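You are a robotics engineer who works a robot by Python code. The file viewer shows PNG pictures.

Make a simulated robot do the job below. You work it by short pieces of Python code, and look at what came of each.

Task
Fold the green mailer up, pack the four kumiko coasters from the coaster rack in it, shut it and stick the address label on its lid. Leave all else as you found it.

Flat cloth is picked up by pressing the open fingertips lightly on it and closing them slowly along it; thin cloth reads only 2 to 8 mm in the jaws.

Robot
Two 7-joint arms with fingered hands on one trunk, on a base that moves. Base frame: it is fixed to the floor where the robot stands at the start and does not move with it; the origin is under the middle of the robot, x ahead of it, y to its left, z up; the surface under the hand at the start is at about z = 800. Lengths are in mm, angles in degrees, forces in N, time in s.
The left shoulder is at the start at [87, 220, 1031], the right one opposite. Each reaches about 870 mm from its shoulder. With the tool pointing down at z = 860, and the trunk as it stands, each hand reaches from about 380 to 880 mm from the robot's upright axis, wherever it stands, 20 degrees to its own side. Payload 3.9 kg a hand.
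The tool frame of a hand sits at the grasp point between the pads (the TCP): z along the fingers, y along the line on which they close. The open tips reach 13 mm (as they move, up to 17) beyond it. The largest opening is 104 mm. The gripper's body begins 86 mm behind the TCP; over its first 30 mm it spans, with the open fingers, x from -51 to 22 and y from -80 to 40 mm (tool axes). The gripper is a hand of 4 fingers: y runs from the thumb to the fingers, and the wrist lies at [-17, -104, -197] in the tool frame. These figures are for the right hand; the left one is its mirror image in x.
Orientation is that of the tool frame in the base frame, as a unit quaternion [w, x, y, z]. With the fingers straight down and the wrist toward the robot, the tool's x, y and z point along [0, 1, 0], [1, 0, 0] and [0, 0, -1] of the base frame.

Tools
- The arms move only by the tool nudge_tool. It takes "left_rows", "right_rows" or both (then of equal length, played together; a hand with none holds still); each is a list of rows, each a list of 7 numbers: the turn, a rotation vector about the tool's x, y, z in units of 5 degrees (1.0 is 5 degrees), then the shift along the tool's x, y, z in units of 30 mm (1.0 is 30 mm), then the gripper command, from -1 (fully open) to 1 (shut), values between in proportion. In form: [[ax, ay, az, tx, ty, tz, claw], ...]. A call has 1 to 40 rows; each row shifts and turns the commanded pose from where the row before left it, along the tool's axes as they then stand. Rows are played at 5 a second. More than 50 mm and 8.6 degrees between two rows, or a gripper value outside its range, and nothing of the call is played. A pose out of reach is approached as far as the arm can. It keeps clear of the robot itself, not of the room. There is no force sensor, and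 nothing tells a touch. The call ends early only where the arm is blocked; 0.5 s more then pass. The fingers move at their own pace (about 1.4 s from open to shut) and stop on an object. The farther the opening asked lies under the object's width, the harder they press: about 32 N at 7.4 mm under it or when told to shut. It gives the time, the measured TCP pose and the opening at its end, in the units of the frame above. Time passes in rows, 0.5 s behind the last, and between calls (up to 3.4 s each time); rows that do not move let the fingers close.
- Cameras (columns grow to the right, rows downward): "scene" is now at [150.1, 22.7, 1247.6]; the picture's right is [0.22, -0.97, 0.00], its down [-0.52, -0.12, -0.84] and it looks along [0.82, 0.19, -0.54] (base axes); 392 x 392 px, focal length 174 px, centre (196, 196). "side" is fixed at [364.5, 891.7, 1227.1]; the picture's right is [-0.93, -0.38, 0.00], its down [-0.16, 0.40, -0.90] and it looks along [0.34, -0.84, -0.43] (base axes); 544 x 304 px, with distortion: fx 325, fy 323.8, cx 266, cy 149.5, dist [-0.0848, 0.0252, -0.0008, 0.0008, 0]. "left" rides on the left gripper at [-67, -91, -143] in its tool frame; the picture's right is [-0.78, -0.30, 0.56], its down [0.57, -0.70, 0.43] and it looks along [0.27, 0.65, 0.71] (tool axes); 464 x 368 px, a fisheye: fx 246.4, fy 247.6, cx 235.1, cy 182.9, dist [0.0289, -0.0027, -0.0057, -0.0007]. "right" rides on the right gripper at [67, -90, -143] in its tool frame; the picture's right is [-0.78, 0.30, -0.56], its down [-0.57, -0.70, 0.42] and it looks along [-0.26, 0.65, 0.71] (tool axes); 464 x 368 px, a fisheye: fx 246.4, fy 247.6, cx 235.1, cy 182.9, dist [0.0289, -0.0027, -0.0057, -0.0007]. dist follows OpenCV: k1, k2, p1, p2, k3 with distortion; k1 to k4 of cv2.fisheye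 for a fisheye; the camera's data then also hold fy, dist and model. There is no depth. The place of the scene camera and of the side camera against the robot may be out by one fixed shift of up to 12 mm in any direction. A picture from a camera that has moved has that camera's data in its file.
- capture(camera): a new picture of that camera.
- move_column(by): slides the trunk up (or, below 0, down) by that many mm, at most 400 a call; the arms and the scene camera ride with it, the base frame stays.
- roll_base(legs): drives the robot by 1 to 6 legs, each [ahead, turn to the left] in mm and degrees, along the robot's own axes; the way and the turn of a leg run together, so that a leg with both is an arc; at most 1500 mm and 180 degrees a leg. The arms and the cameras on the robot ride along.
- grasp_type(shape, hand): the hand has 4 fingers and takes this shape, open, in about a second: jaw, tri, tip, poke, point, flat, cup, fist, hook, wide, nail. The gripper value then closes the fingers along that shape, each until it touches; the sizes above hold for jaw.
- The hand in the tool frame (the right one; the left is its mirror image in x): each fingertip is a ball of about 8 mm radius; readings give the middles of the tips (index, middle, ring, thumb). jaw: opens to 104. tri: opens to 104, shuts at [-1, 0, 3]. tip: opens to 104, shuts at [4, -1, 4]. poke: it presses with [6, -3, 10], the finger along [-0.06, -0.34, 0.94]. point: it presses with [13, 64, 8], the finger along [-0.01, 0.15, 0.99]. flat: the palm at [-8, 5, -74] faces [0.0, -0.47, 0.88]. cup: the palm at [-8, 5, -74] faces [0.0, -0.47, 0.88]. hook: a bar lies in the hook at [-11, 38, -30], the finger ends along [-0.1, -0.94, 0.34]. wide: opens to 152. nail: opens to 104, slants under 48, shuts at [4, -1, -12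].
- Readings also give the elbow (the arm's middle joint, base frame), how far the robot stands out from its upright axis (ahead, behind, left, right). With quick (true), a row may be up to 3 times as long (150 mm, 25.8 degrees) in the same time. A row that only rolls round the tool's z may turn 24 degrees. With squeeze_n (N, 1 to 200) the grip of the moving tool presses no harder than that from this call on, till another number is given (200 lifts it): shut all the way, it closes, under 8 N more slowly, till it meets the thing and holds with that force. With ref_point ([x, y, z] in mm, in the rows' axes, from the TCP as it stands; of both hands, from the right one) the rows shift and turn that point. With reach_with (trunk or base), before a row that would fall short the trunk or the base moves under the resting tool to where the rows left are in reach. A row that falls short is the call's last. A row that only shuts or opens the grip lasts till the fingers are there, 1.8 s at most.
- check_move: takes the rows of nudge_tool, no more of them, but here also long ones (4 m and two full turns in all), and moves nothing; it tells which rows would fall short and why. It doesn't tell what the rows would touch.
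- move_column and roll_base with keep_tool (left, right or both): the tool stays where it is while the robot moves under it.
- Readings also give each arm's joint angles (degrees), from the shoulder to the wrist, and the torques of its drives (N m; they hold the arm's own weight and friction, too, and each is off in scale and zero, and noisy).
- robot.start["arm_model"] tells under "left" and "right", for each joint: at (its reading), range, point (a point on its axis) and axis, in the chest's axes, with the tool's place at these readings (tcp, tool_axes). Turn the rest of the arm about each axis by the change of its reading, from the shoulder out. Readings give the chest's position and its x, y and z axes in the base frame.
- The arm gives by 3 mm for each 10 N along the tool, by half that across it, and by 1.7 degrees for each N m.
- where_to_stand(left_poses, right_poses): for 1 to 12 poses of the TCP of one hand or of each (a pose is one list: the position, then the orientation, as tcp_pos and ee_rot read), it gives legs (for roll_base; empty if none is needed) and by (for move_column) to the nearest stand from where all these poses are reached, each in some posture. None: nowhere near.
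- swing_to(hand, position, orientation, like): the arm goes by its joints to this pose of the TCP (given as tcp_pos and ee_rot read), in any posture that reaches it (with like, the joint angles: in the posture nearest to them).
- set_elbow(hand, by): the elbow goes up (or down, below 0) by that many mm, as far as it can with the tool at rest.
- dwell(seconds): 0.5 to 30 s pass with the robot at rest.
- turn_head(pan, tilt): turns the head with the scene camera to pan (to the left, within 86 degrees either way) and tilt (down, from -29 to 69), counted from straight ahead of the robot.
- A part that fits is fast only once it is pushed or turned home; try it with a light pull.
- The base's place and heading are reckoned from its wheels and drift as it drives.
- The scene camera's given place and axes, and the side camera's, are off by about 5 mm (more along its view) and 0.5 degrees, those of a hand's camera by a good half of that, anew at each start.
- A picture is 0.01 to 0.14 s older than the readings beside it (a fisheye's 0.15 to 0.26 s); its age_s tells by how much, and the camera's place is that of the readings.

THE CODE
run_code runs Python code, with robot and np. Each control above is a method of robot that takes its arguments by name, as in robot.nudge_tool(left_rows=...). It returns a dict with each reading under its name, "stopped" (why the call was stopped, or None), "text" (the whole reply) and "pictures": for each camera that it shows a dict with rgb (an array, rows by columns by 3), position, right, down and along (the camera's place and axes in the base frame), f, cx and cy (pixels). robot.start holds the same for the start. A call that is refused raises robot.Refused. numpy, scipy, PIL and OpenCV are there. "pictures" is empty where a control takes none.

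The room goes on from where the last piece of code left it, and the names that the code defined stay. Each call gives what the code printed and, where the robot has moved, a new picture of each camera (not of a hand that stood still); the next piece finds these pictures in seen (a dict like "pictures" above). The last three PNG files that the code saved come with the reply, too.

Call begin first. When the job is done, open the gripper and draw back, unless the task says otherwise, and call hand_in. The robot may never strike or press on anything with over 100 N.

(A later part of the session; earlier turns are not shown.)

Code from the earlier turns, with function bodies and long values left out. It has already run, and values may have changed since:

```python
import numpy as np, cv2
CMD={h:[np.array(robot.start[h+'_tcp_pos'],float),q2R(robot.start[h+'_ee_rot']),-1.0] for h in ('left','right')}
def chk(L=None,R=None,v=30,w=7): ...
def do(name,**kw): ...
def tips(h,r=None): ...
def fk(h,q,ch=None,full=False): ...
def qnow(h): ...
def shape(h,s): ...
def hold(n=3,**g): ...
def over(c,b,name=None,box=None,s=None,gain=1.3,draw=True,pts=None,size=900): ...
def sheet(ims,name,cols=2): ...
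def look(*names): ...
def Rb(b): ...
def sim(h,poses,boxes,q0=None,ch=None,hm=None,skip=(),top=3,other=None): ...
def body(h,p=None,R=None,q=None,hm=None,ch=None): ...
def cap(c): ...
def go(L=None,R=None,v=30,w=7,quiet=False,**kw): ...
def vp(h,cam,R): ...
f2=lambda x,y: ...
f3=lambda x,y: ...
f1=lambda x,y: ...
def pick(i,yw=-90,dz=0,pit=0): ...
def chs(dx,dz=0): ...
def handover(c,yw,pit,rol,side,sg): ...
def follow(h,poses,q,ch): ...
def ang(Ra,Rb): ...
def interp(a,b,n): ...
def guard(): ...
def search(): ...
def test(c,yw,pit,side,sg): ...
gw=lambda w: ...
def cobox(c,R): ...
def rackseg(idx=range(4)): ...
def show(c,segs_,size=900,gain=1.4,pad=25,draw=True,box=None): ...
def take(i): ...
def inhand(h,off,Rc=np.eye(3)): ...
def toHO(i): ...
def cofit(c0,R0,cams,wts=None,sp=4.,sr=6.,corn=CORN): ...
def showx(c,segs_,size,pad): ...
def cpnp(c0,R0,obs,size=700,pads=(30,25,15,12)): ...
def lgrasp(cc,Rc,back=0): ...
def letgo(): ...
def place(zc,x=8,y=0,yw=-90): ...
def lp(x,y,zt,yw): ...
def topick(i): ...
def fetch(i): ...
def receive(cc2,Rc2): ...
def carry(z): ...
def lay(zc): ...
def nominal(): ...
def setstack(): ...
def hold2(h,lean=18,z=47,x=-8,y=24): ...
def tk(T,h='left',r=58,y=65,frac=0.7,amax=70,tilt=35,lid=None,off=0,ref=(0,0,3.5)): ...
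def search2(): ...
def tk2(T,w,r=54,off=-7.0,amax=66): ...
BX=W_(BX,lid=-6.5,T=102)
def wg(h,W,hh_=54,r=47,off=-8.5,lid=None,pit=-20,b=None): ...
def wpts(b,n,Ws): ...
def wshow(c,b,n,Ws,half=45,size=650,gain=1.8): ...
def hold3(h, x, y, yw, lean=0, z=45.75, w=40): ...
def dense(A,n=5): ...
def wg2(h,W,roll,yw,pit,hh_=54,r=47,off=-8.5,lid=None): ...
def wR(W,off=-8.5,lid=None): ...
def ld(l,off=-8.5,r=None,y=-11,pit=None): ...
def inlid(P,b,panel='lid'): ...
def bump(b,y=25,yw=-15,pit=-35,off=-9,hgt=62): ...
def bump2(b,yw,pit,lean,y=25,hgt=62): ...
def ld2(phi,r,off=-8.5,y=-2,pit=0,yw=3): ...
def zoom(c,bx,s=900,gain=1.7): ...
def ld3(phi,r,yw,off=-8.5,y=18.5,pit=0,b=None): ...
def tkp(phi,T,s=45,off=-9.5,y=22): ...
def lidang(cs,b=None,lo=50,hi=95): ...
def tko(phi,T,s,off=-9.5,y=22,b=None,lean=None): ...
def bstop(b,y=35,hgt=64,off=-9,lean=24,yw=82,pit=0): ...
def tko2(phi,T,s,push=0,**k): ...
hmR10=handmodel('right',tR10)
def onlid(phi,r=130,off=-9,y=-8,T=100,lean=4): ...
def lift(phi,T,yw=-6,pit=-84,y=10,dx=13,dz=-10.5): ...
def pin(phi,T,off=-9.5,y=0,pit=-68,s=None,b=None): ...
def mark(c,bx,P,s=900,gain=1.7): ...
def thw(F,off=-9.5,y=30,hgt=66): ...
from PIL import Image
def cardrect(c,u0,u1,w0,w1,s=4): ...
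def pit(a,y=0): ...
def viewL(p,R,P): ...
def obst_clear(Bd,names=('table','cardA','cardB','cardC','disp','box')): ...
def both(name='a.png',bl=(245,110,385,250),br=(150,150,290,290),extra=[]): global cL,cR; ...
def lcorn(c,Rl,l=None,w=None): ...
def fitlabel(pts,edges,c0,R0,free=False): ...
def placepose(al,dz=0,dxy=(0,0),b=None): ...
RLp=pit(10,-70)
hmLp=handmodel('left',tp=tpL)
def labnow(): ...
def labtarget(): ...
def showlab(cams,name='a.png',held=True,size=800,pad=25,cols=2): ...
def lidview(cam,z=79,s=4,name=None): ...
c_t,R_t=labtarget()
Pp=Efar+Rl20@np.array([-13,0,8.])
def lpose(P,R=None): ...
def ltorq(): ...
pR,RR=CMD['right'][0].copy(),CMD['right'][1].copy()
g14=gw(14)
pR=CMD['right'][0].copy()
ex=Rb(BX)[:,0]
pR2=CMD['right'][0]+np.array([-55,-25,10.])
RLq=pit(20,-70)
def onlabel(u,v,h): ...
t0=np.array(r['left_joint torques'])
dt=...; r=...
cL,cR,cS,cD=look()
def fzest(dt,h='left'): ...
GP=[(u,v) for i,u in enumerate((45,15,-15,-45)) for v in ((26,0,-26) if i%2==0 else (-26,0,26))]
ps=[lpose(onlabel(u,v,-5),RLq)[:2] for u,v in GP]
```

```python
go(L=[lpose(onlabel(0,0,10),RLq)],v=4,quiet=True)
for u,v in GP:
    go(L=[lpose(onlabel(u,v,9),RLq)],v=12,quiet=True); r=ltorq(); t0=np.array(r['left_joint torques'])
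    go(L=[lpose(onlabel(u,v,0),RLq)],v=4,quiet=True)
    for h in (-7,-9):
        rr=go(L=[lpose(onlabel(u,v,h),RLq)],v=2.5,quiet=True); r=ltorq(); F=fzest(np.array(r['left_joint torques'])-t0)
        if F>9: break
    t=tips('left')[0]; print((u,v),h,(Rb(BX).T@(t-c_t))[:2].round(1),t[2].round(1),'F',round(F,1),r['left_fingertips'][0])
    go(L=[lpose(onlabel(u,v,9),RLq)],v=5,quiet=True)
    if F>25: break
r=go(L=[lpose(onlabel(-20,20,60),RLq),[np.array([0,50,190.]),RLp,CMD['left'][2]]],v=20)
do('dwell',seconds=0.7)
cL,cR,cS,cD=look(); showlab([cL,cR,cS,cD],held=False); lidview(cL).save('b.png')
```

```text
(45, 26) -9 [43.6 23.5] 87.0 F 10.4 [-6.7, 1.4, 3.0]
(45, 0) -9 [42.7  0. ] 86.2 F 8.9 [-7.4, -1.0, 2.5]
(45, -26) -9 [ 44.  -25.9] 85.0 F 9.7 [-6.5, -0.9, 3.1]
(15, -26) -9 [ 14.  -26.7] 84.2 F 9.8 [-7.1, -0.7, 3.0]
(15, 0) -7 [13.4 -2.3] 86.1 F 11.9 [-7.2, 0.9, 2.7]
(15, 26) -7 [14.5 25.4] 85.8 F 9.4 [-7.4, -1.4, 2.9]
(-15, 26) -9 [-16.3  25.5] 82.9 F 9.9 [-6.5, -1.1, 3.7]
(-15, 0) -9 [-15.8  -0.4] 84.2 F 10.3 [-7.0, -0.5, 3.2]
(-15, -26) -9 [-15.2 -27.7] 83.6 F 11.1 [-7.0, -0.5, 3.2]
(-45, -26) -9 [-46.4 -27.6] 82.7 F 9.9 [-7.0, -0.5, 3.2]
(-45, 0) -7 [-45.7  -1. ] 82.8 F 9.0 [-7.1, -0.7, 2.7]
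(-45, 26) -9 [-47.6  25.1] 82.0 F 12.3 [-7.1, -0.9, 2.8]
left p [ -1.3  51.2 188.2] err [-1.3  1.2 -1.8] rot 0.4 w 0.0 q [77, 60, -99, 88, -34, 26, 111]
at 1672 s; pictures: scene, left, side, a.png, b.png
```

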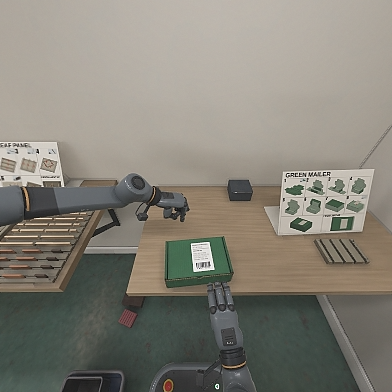

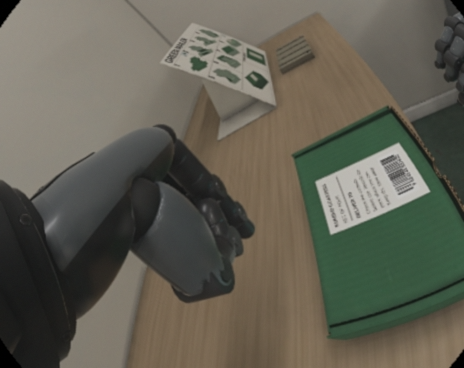

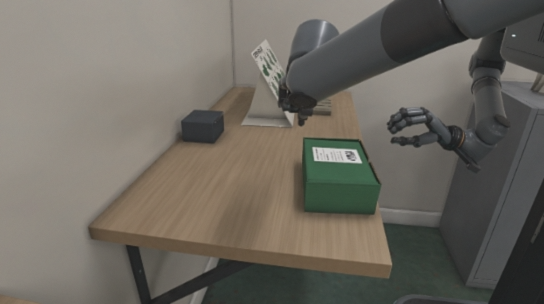

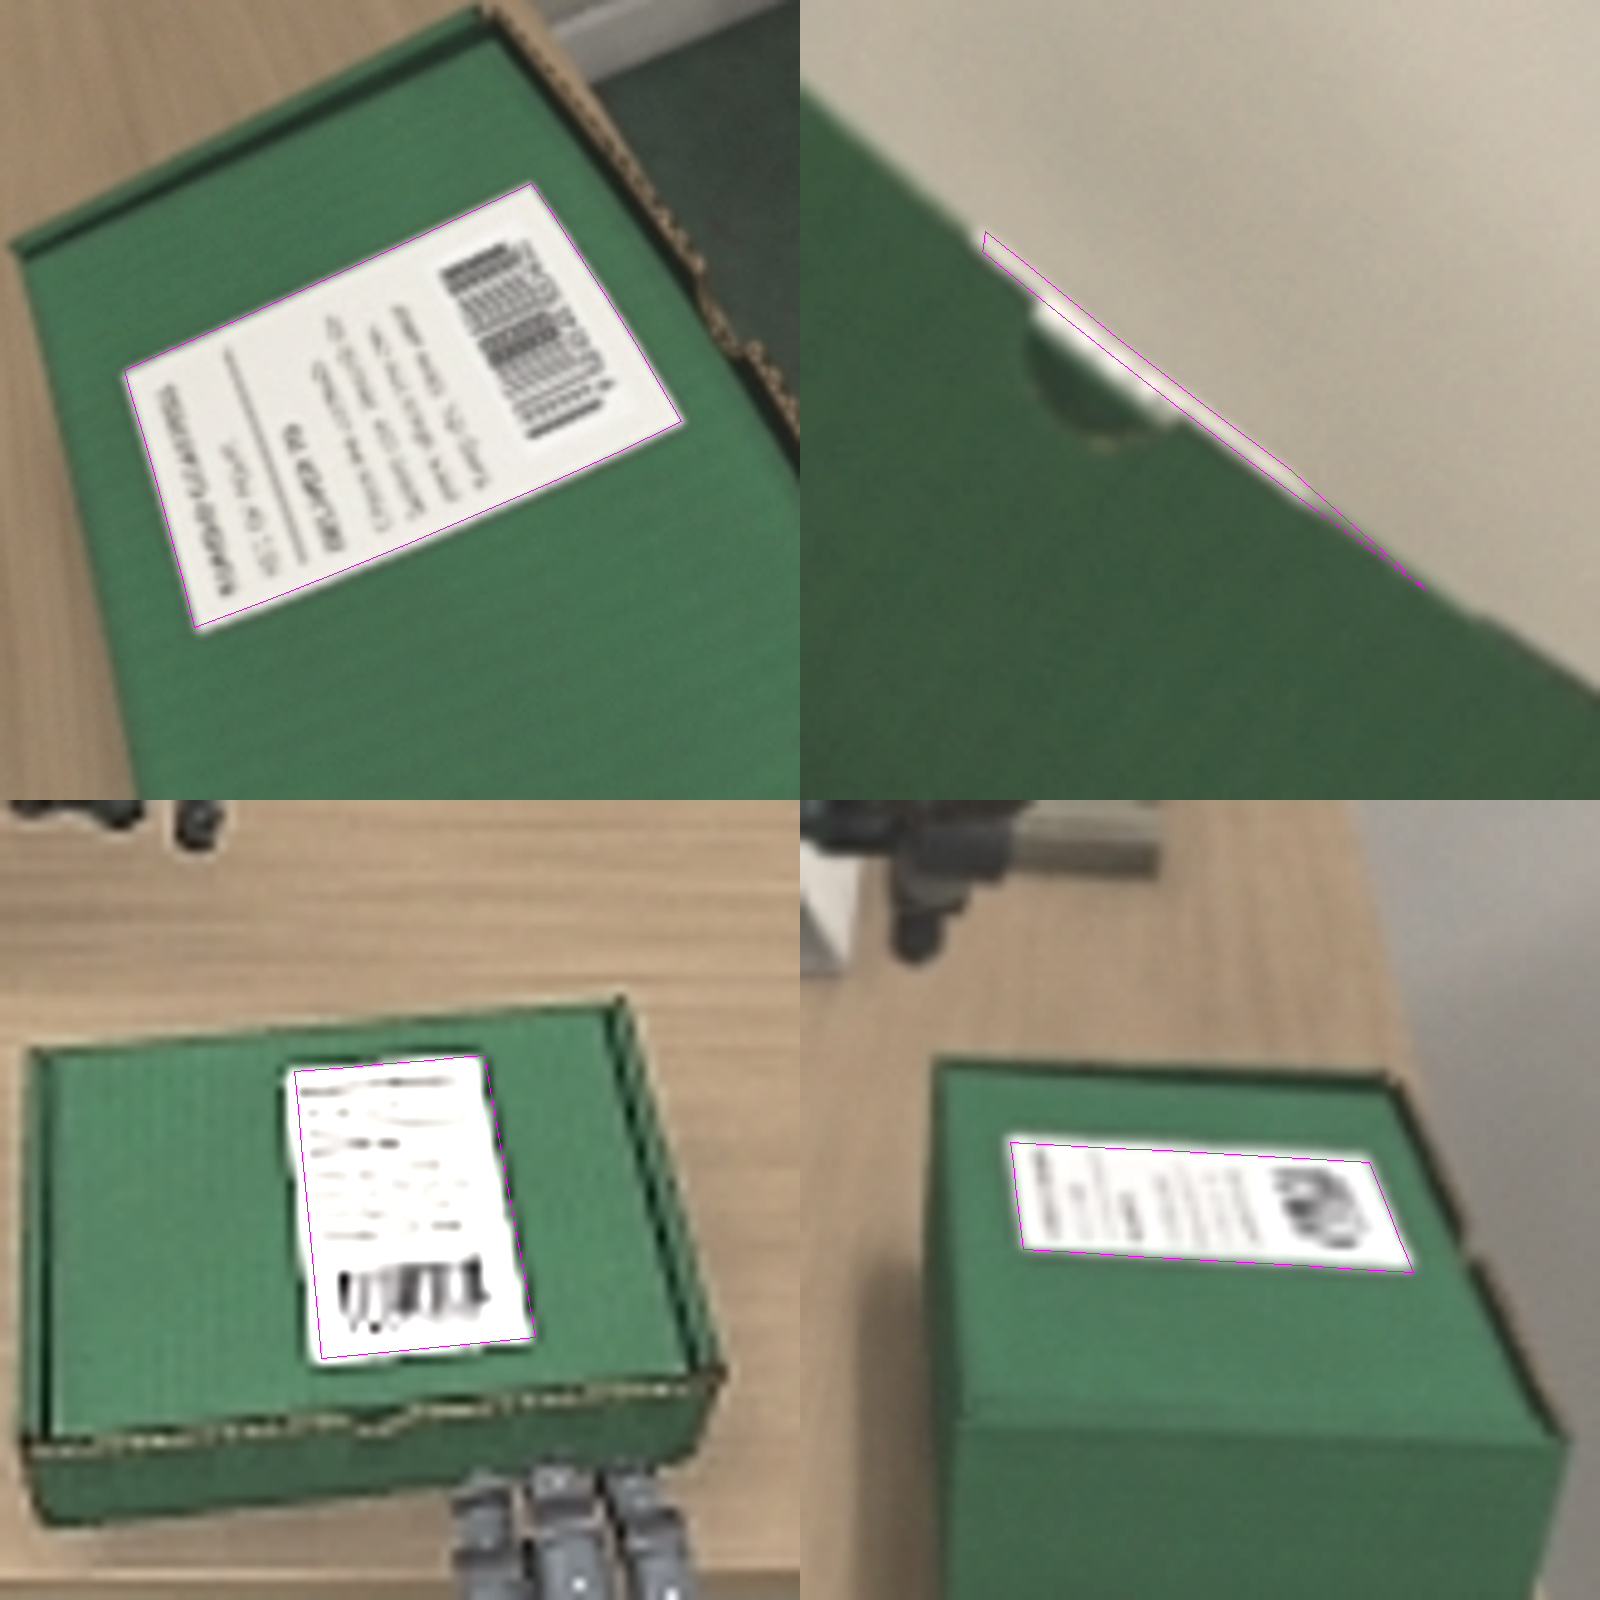

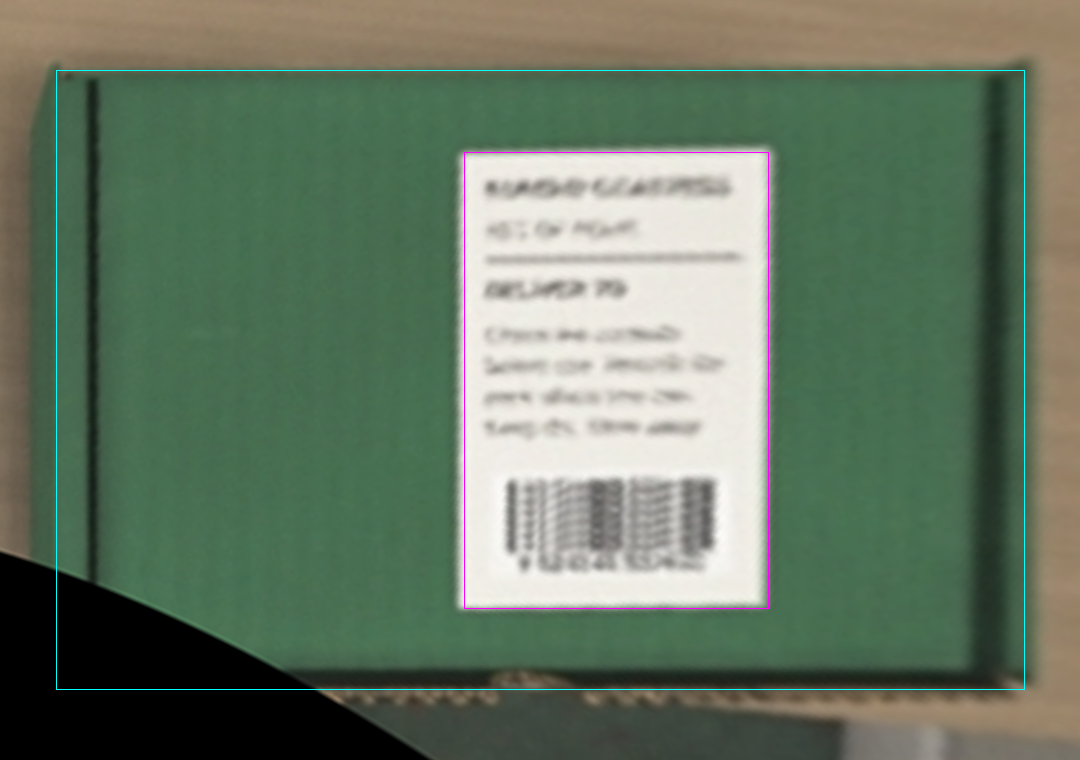

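```python
cBefore=cL; pView=CMD['left'][0].copy()
go(L=[lpose(onlabel(-10,10,50),RLq),lpose(onlabel(0,0,9),RLq)],v=15,quiet=True); r=ltorq(); t0=np.array(r['left_joint torques'])
go(L=[lpose(onlabel(0,0,-4),RLq)],v=3,quiet=True); r=ltorq(); print('F',fzest(np.array(r['left_joint torques'])-t0),tips('left')[0].round(1))
go(L=[lpose(onlabel(0,0,-4)+ex*12,RLq)],v=2,quiet=True); r=ltorq(); print('F',fzest(np.array(r['left_joint torques'])-t0),tips('left')[0].round(1))
go(L=[lpose(onlabel(0,0,12)+ex*12,RLq)],v=5,quiet=True)
r=go(L=[lpose(onlabel(0,20,60),RLq),[pView,RLp,CMD['left'][2]]],v=20)
do('dwell',seconds=0.7)
cL=cap('left'); sheet([lidview(cBefore),lidview(cL)],'b.png',1)
```

```text
F 6.21524907219376 [-93.8 -31.5  84.9]
F 3.917402877120645 [-84.3 -29.6  84.5]
left p [  0.9  51.6 187.6] err [ 0.9  1.6 -2.4] rot 0.0 w 0.0 q [75, 60, -96, 88, -37, 27, 113]
at 1683 s; pictures: scene, side, b.png
```

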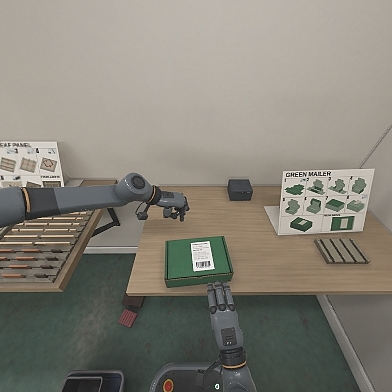

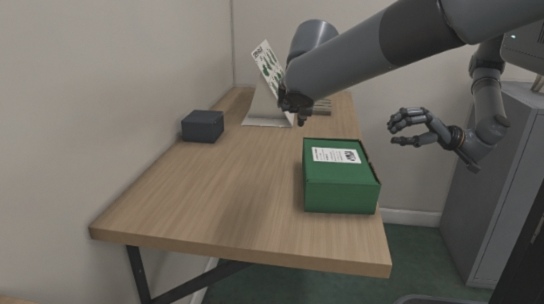

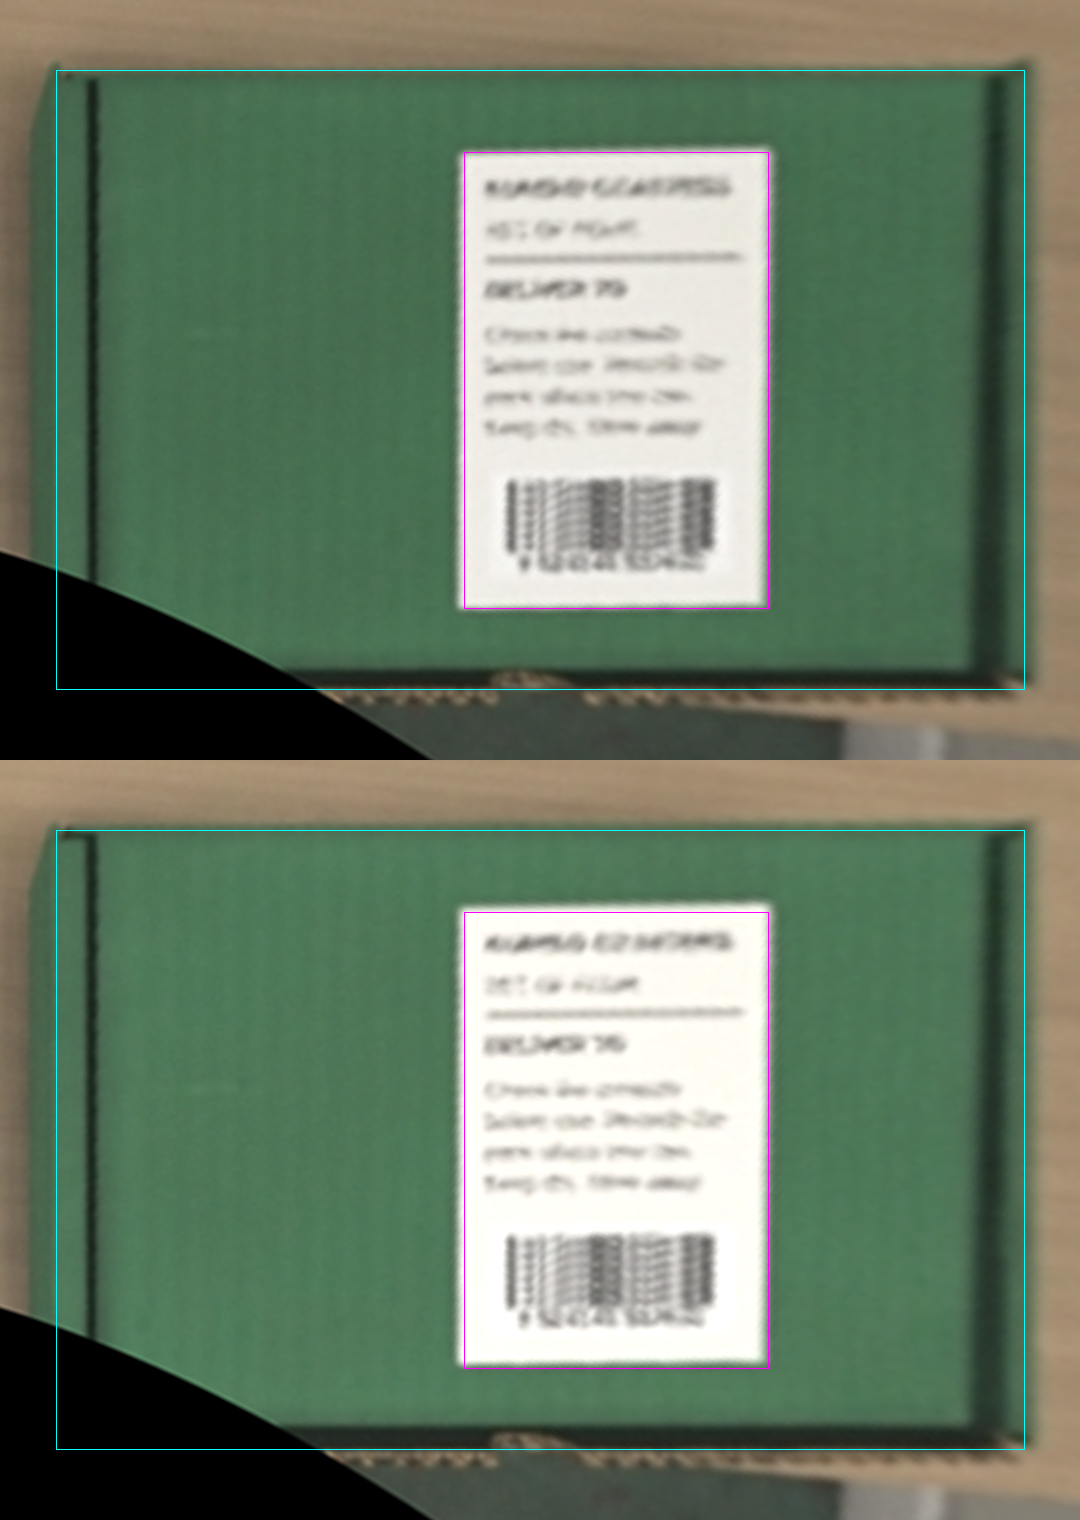

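```python
ey=Rb(BX)[:,1]; cBefore=cL
go(L=[lpose(onlabel(-10,10,50),RLq),lpose(onlabel(0,-8,9),RLq)],v=15,quiet=True); r=ltorq(); t0=np.array(r['left_joint torques'])
go(L=[lpose(onlabel(0,-8,-3),RLq)],v=3,quiet=True); r=ltorq(); print('F',fzest(np.array(r['left_joint torques'])-t0),tips('left')[0].round(1),r['left_fingertips'][0])
ca=cap('left')
go(L=[lpose(onlabel(0,6,-3),RLq)],v=2,quiet=True); r=ltorq(); print('F',fzest(np.array(r['left_joint torques'])-t0),tips('left')[0].round(1),r['left_fingertips'][0])
cb=cap('left')
go(L=[lpose(onlabel(0,6,12),RLq)],v=5,quiet=True)
r=go(L=[lpose(onlabel(0,20,60),RLq),[pView,RLp,CMD['left'][2]]],v=20)
do('dwell',seconds=0.7)
cL=cap('left'); sheet([lidview(c_,s=3) for c_ in (ca,cb,cBefore,cL)],'b.png',2)
```

```text
F 2.2123215457700445 [-93.5 -39.1  84.9] [-6.8, 0.2, 3.4]
F 2.75136564134451 [-96.5 -24.7  84.4] [-7.4, -1.2, 3.0]
left p [ -1.4  49.9 189.2] err [-1.4 -0.1 -0.8] rot 0.2 w 0.0 q [77, 60, -98, 88, -35, 26, 112]
at 1695 s; pictures: scene, side, b.png
```

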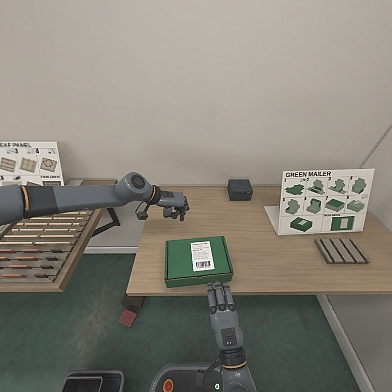

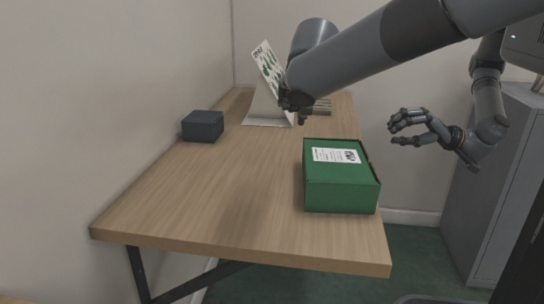

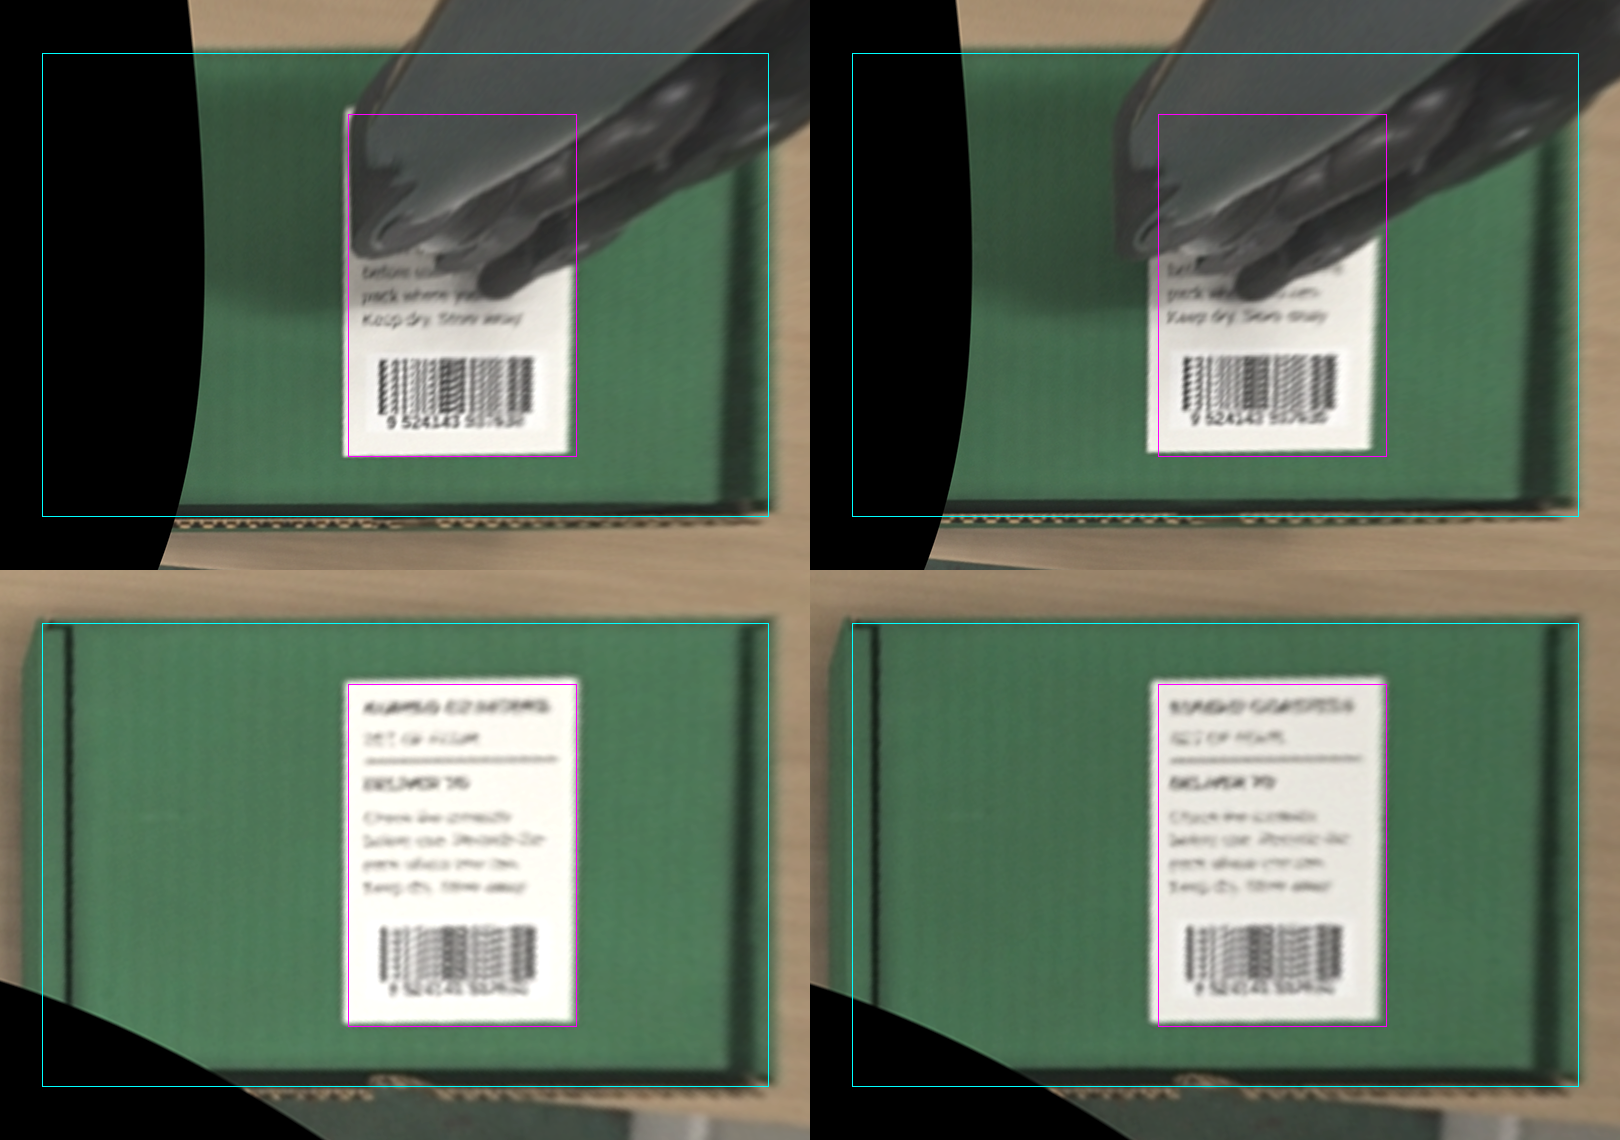

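```python
cL,cR,cS,cD=look()
BX['y']=-10.5
sheet([over(cL,BX,size=800),over(cD,BX,size=800),over(cR,BX,size=800),zoom(cD,(295,125,395,225),800,1.4)],'a.png',2)
```

```text
at 1695 s; pictures: scene, side, a.png
```

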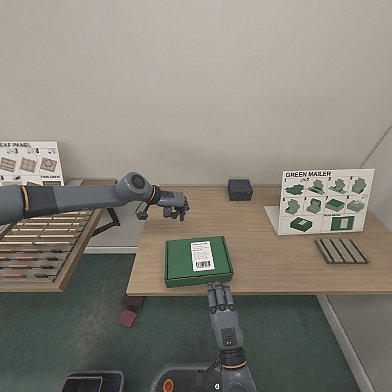

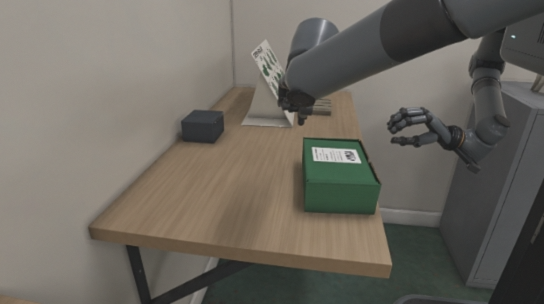

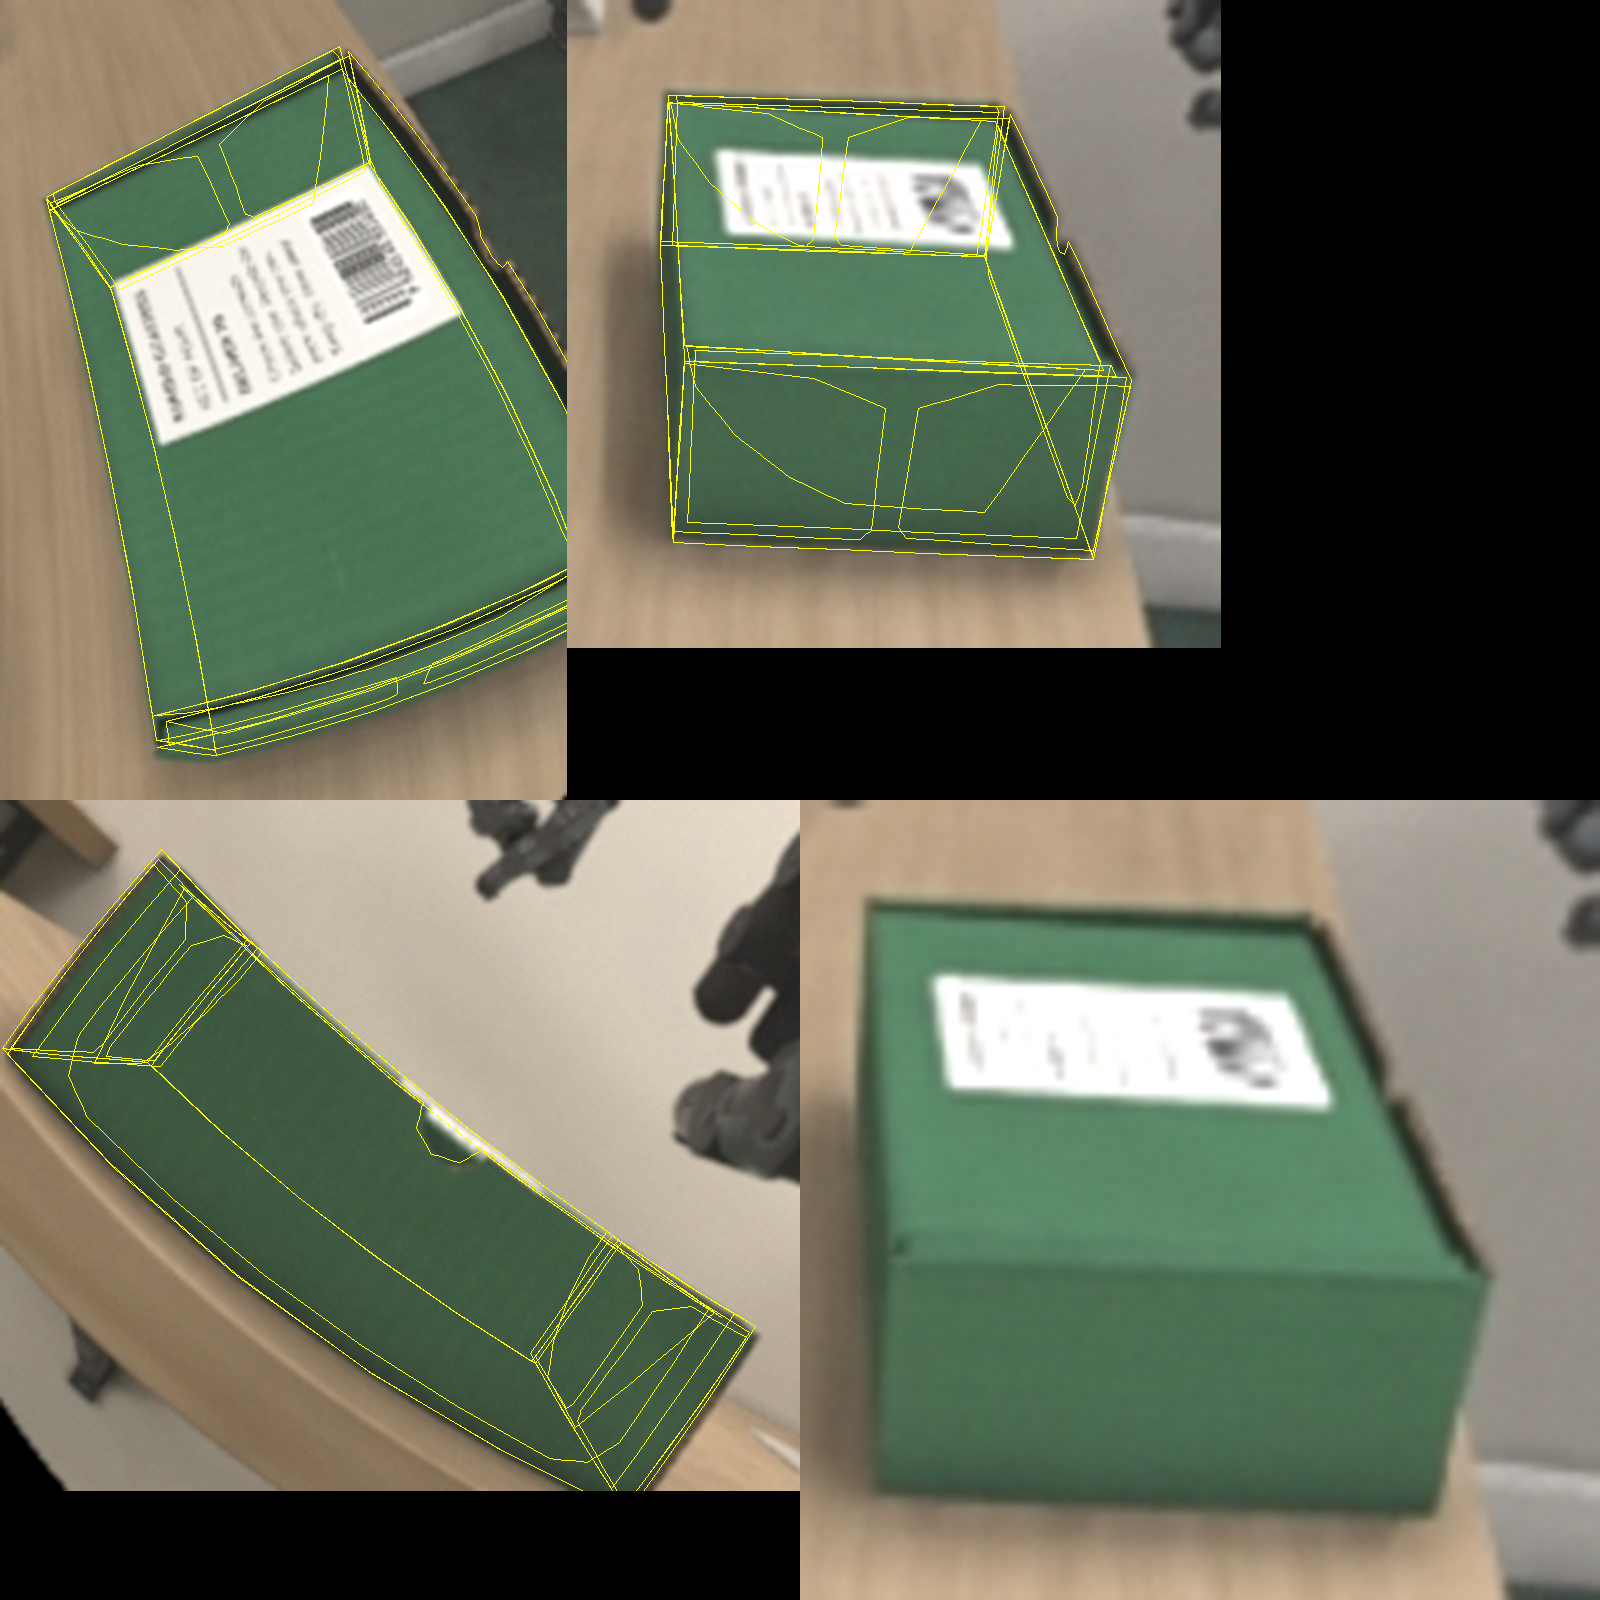

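```python
pRe=np.array([-215,-110,215.]); RRe=pit(60,10)
pLe=np.array([-40,210,270.]); RLe=pit(15,-45)
a=chk(R=[[pRe,RRe,g14]])['text']; b_=chk(L=[[pLe,RLe,CMD['left'][2]]])['text']
if 'every row is in reach' in a and 'every row is in reach' in b_:
    go(R=[[pRe,RRe,g14]],v=20); go(L=[[pLe,RLe,CMD['left'][2]]],v=25)
    shape('left','jaw'); hold(6,left=-1.0,right=-1.0)
    do('dwell',seconds=10)
cS,cD=cap('scene'),cap('side')
st=robot.start['pictures']
sheet([Image.fromarray(st['side']['rgb']).resize((1088,608),Image.LANCZOS),Image.fromarray(cD['rgb']).resize((1088,608),Image.LANCZOS)],'a.png',1)
sheet([Image.fromarray(st['scene']['rgb']).resize((784,784),Image.LANCZOS),Image.fromarray(cS['rgb']).resize((784,784),Image.LANCZOS)],'b.png',2)
```

```text
every row is in reach
right fingertips at the last pose, as now bent (base frame): [[383.0, 62.0, 1027.0], [390.0, 44.0, 1025.0], [395.0, 24.0, 1028.0], [371.0, 49.0, 1000.0]]
every row is in reach
left fingertips at the last pose, as now bent (base frame): [[481.0, 393.0, 1066.0], [478.0, 416.0, 1112.0], [483.0, 435.0, 1119.0], [469.0, 402.0, 1107.0]]
right p [-216.6 -108.1  214. ] err [-1.6  1.9 -1. ] rot 0.1 w 14.5 q [-59, 15, -38, 144, 23, 15, -40]
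left p [-39.5 207.6 269.9] err [ 0.5 -2.4 -0.1] rot 0.3 w 0.0 q [77, 97, -99, 113, -36, 16, 122]
left jaw [[-12.0, 50.2, 4.6], [11.1, 51.5, 3.9], [33.9, 53.2, 1.9], [-0.2, -56.2, 2.5]]
left w 103.0 [[-12.1, 58.7, 3.9], [10.3, 60.3, 4.2], [35.2, 59.8, -0.2], [-0.2, -60.4, 1.6]]
right w 96.0 [[11.6, 56.2, 4.3], [-11.0, 59.8, 4.6], [-35.0, 60.1, 0.1], [-0.1, -59.3, 1.6]]
at 1715 s; pictures: scene, right, left, side, a.png, b.png
```

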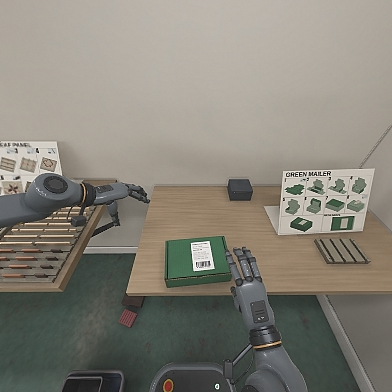

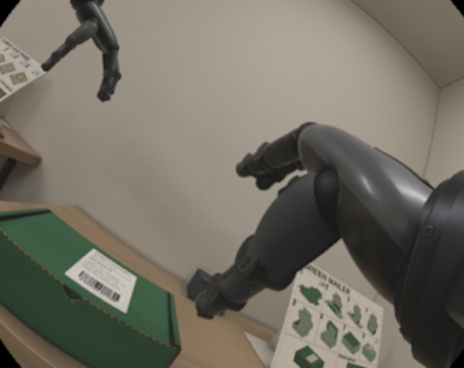

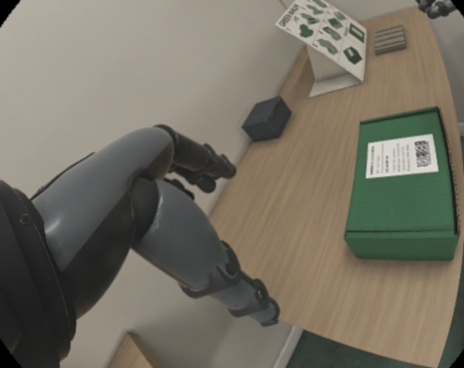

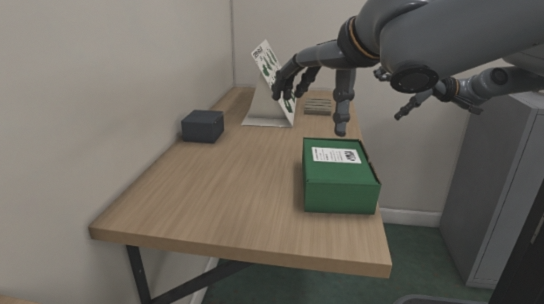

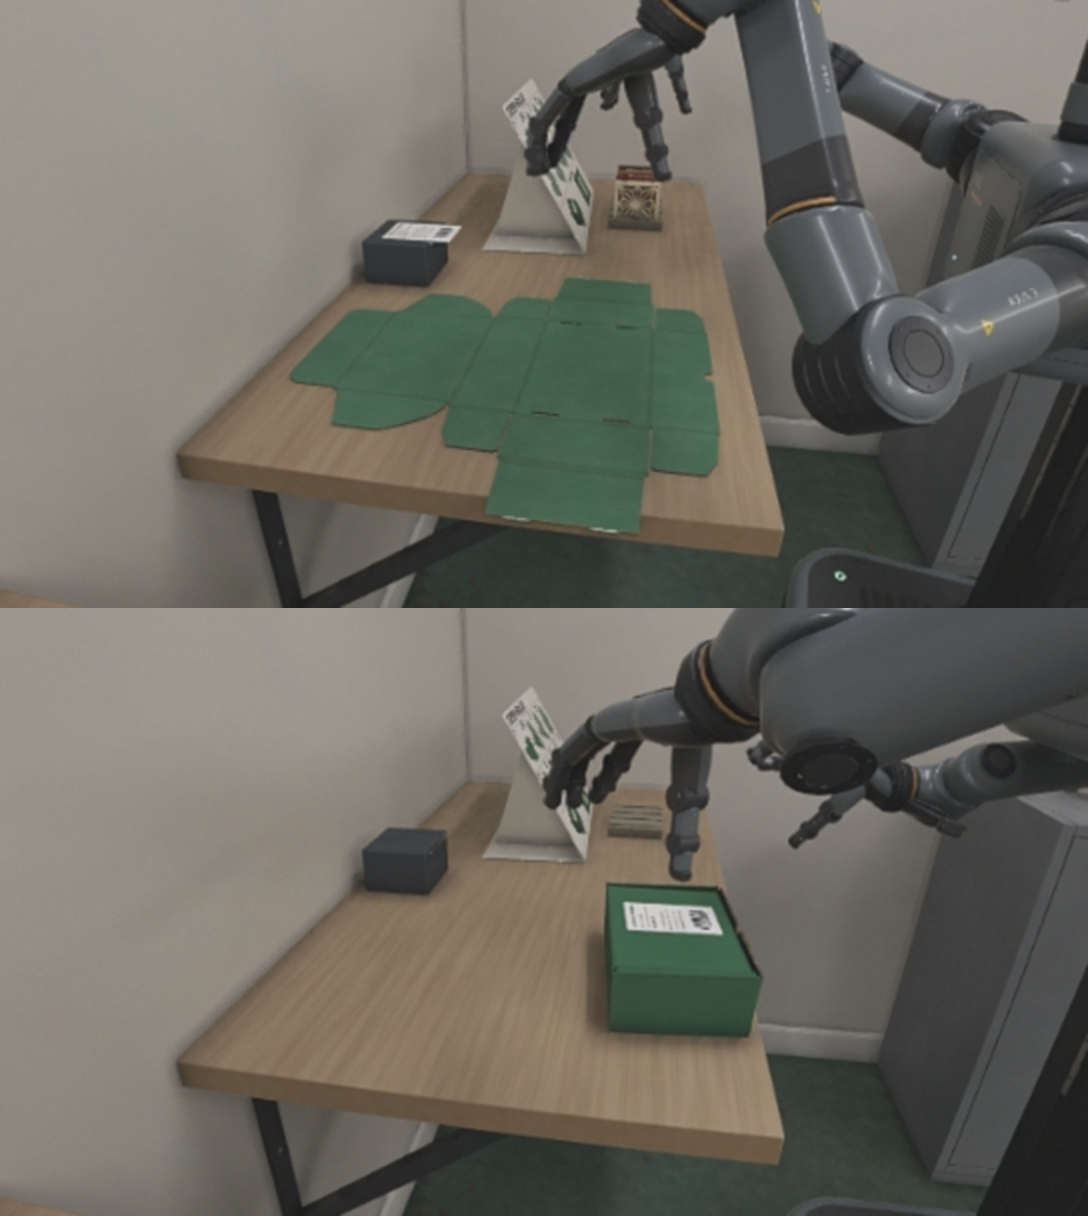

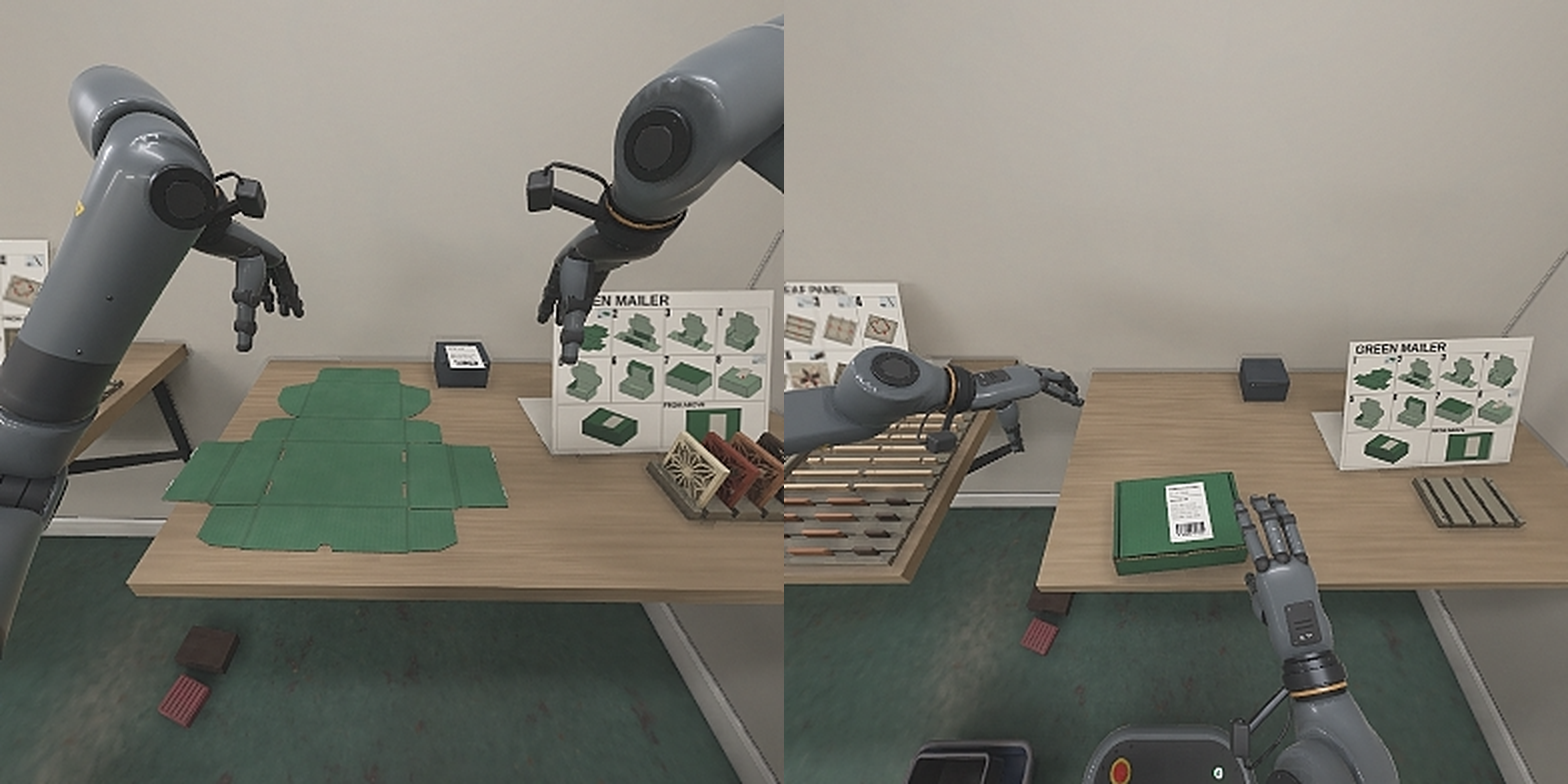

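Request:
hand_in()

```text
Handed in.
```

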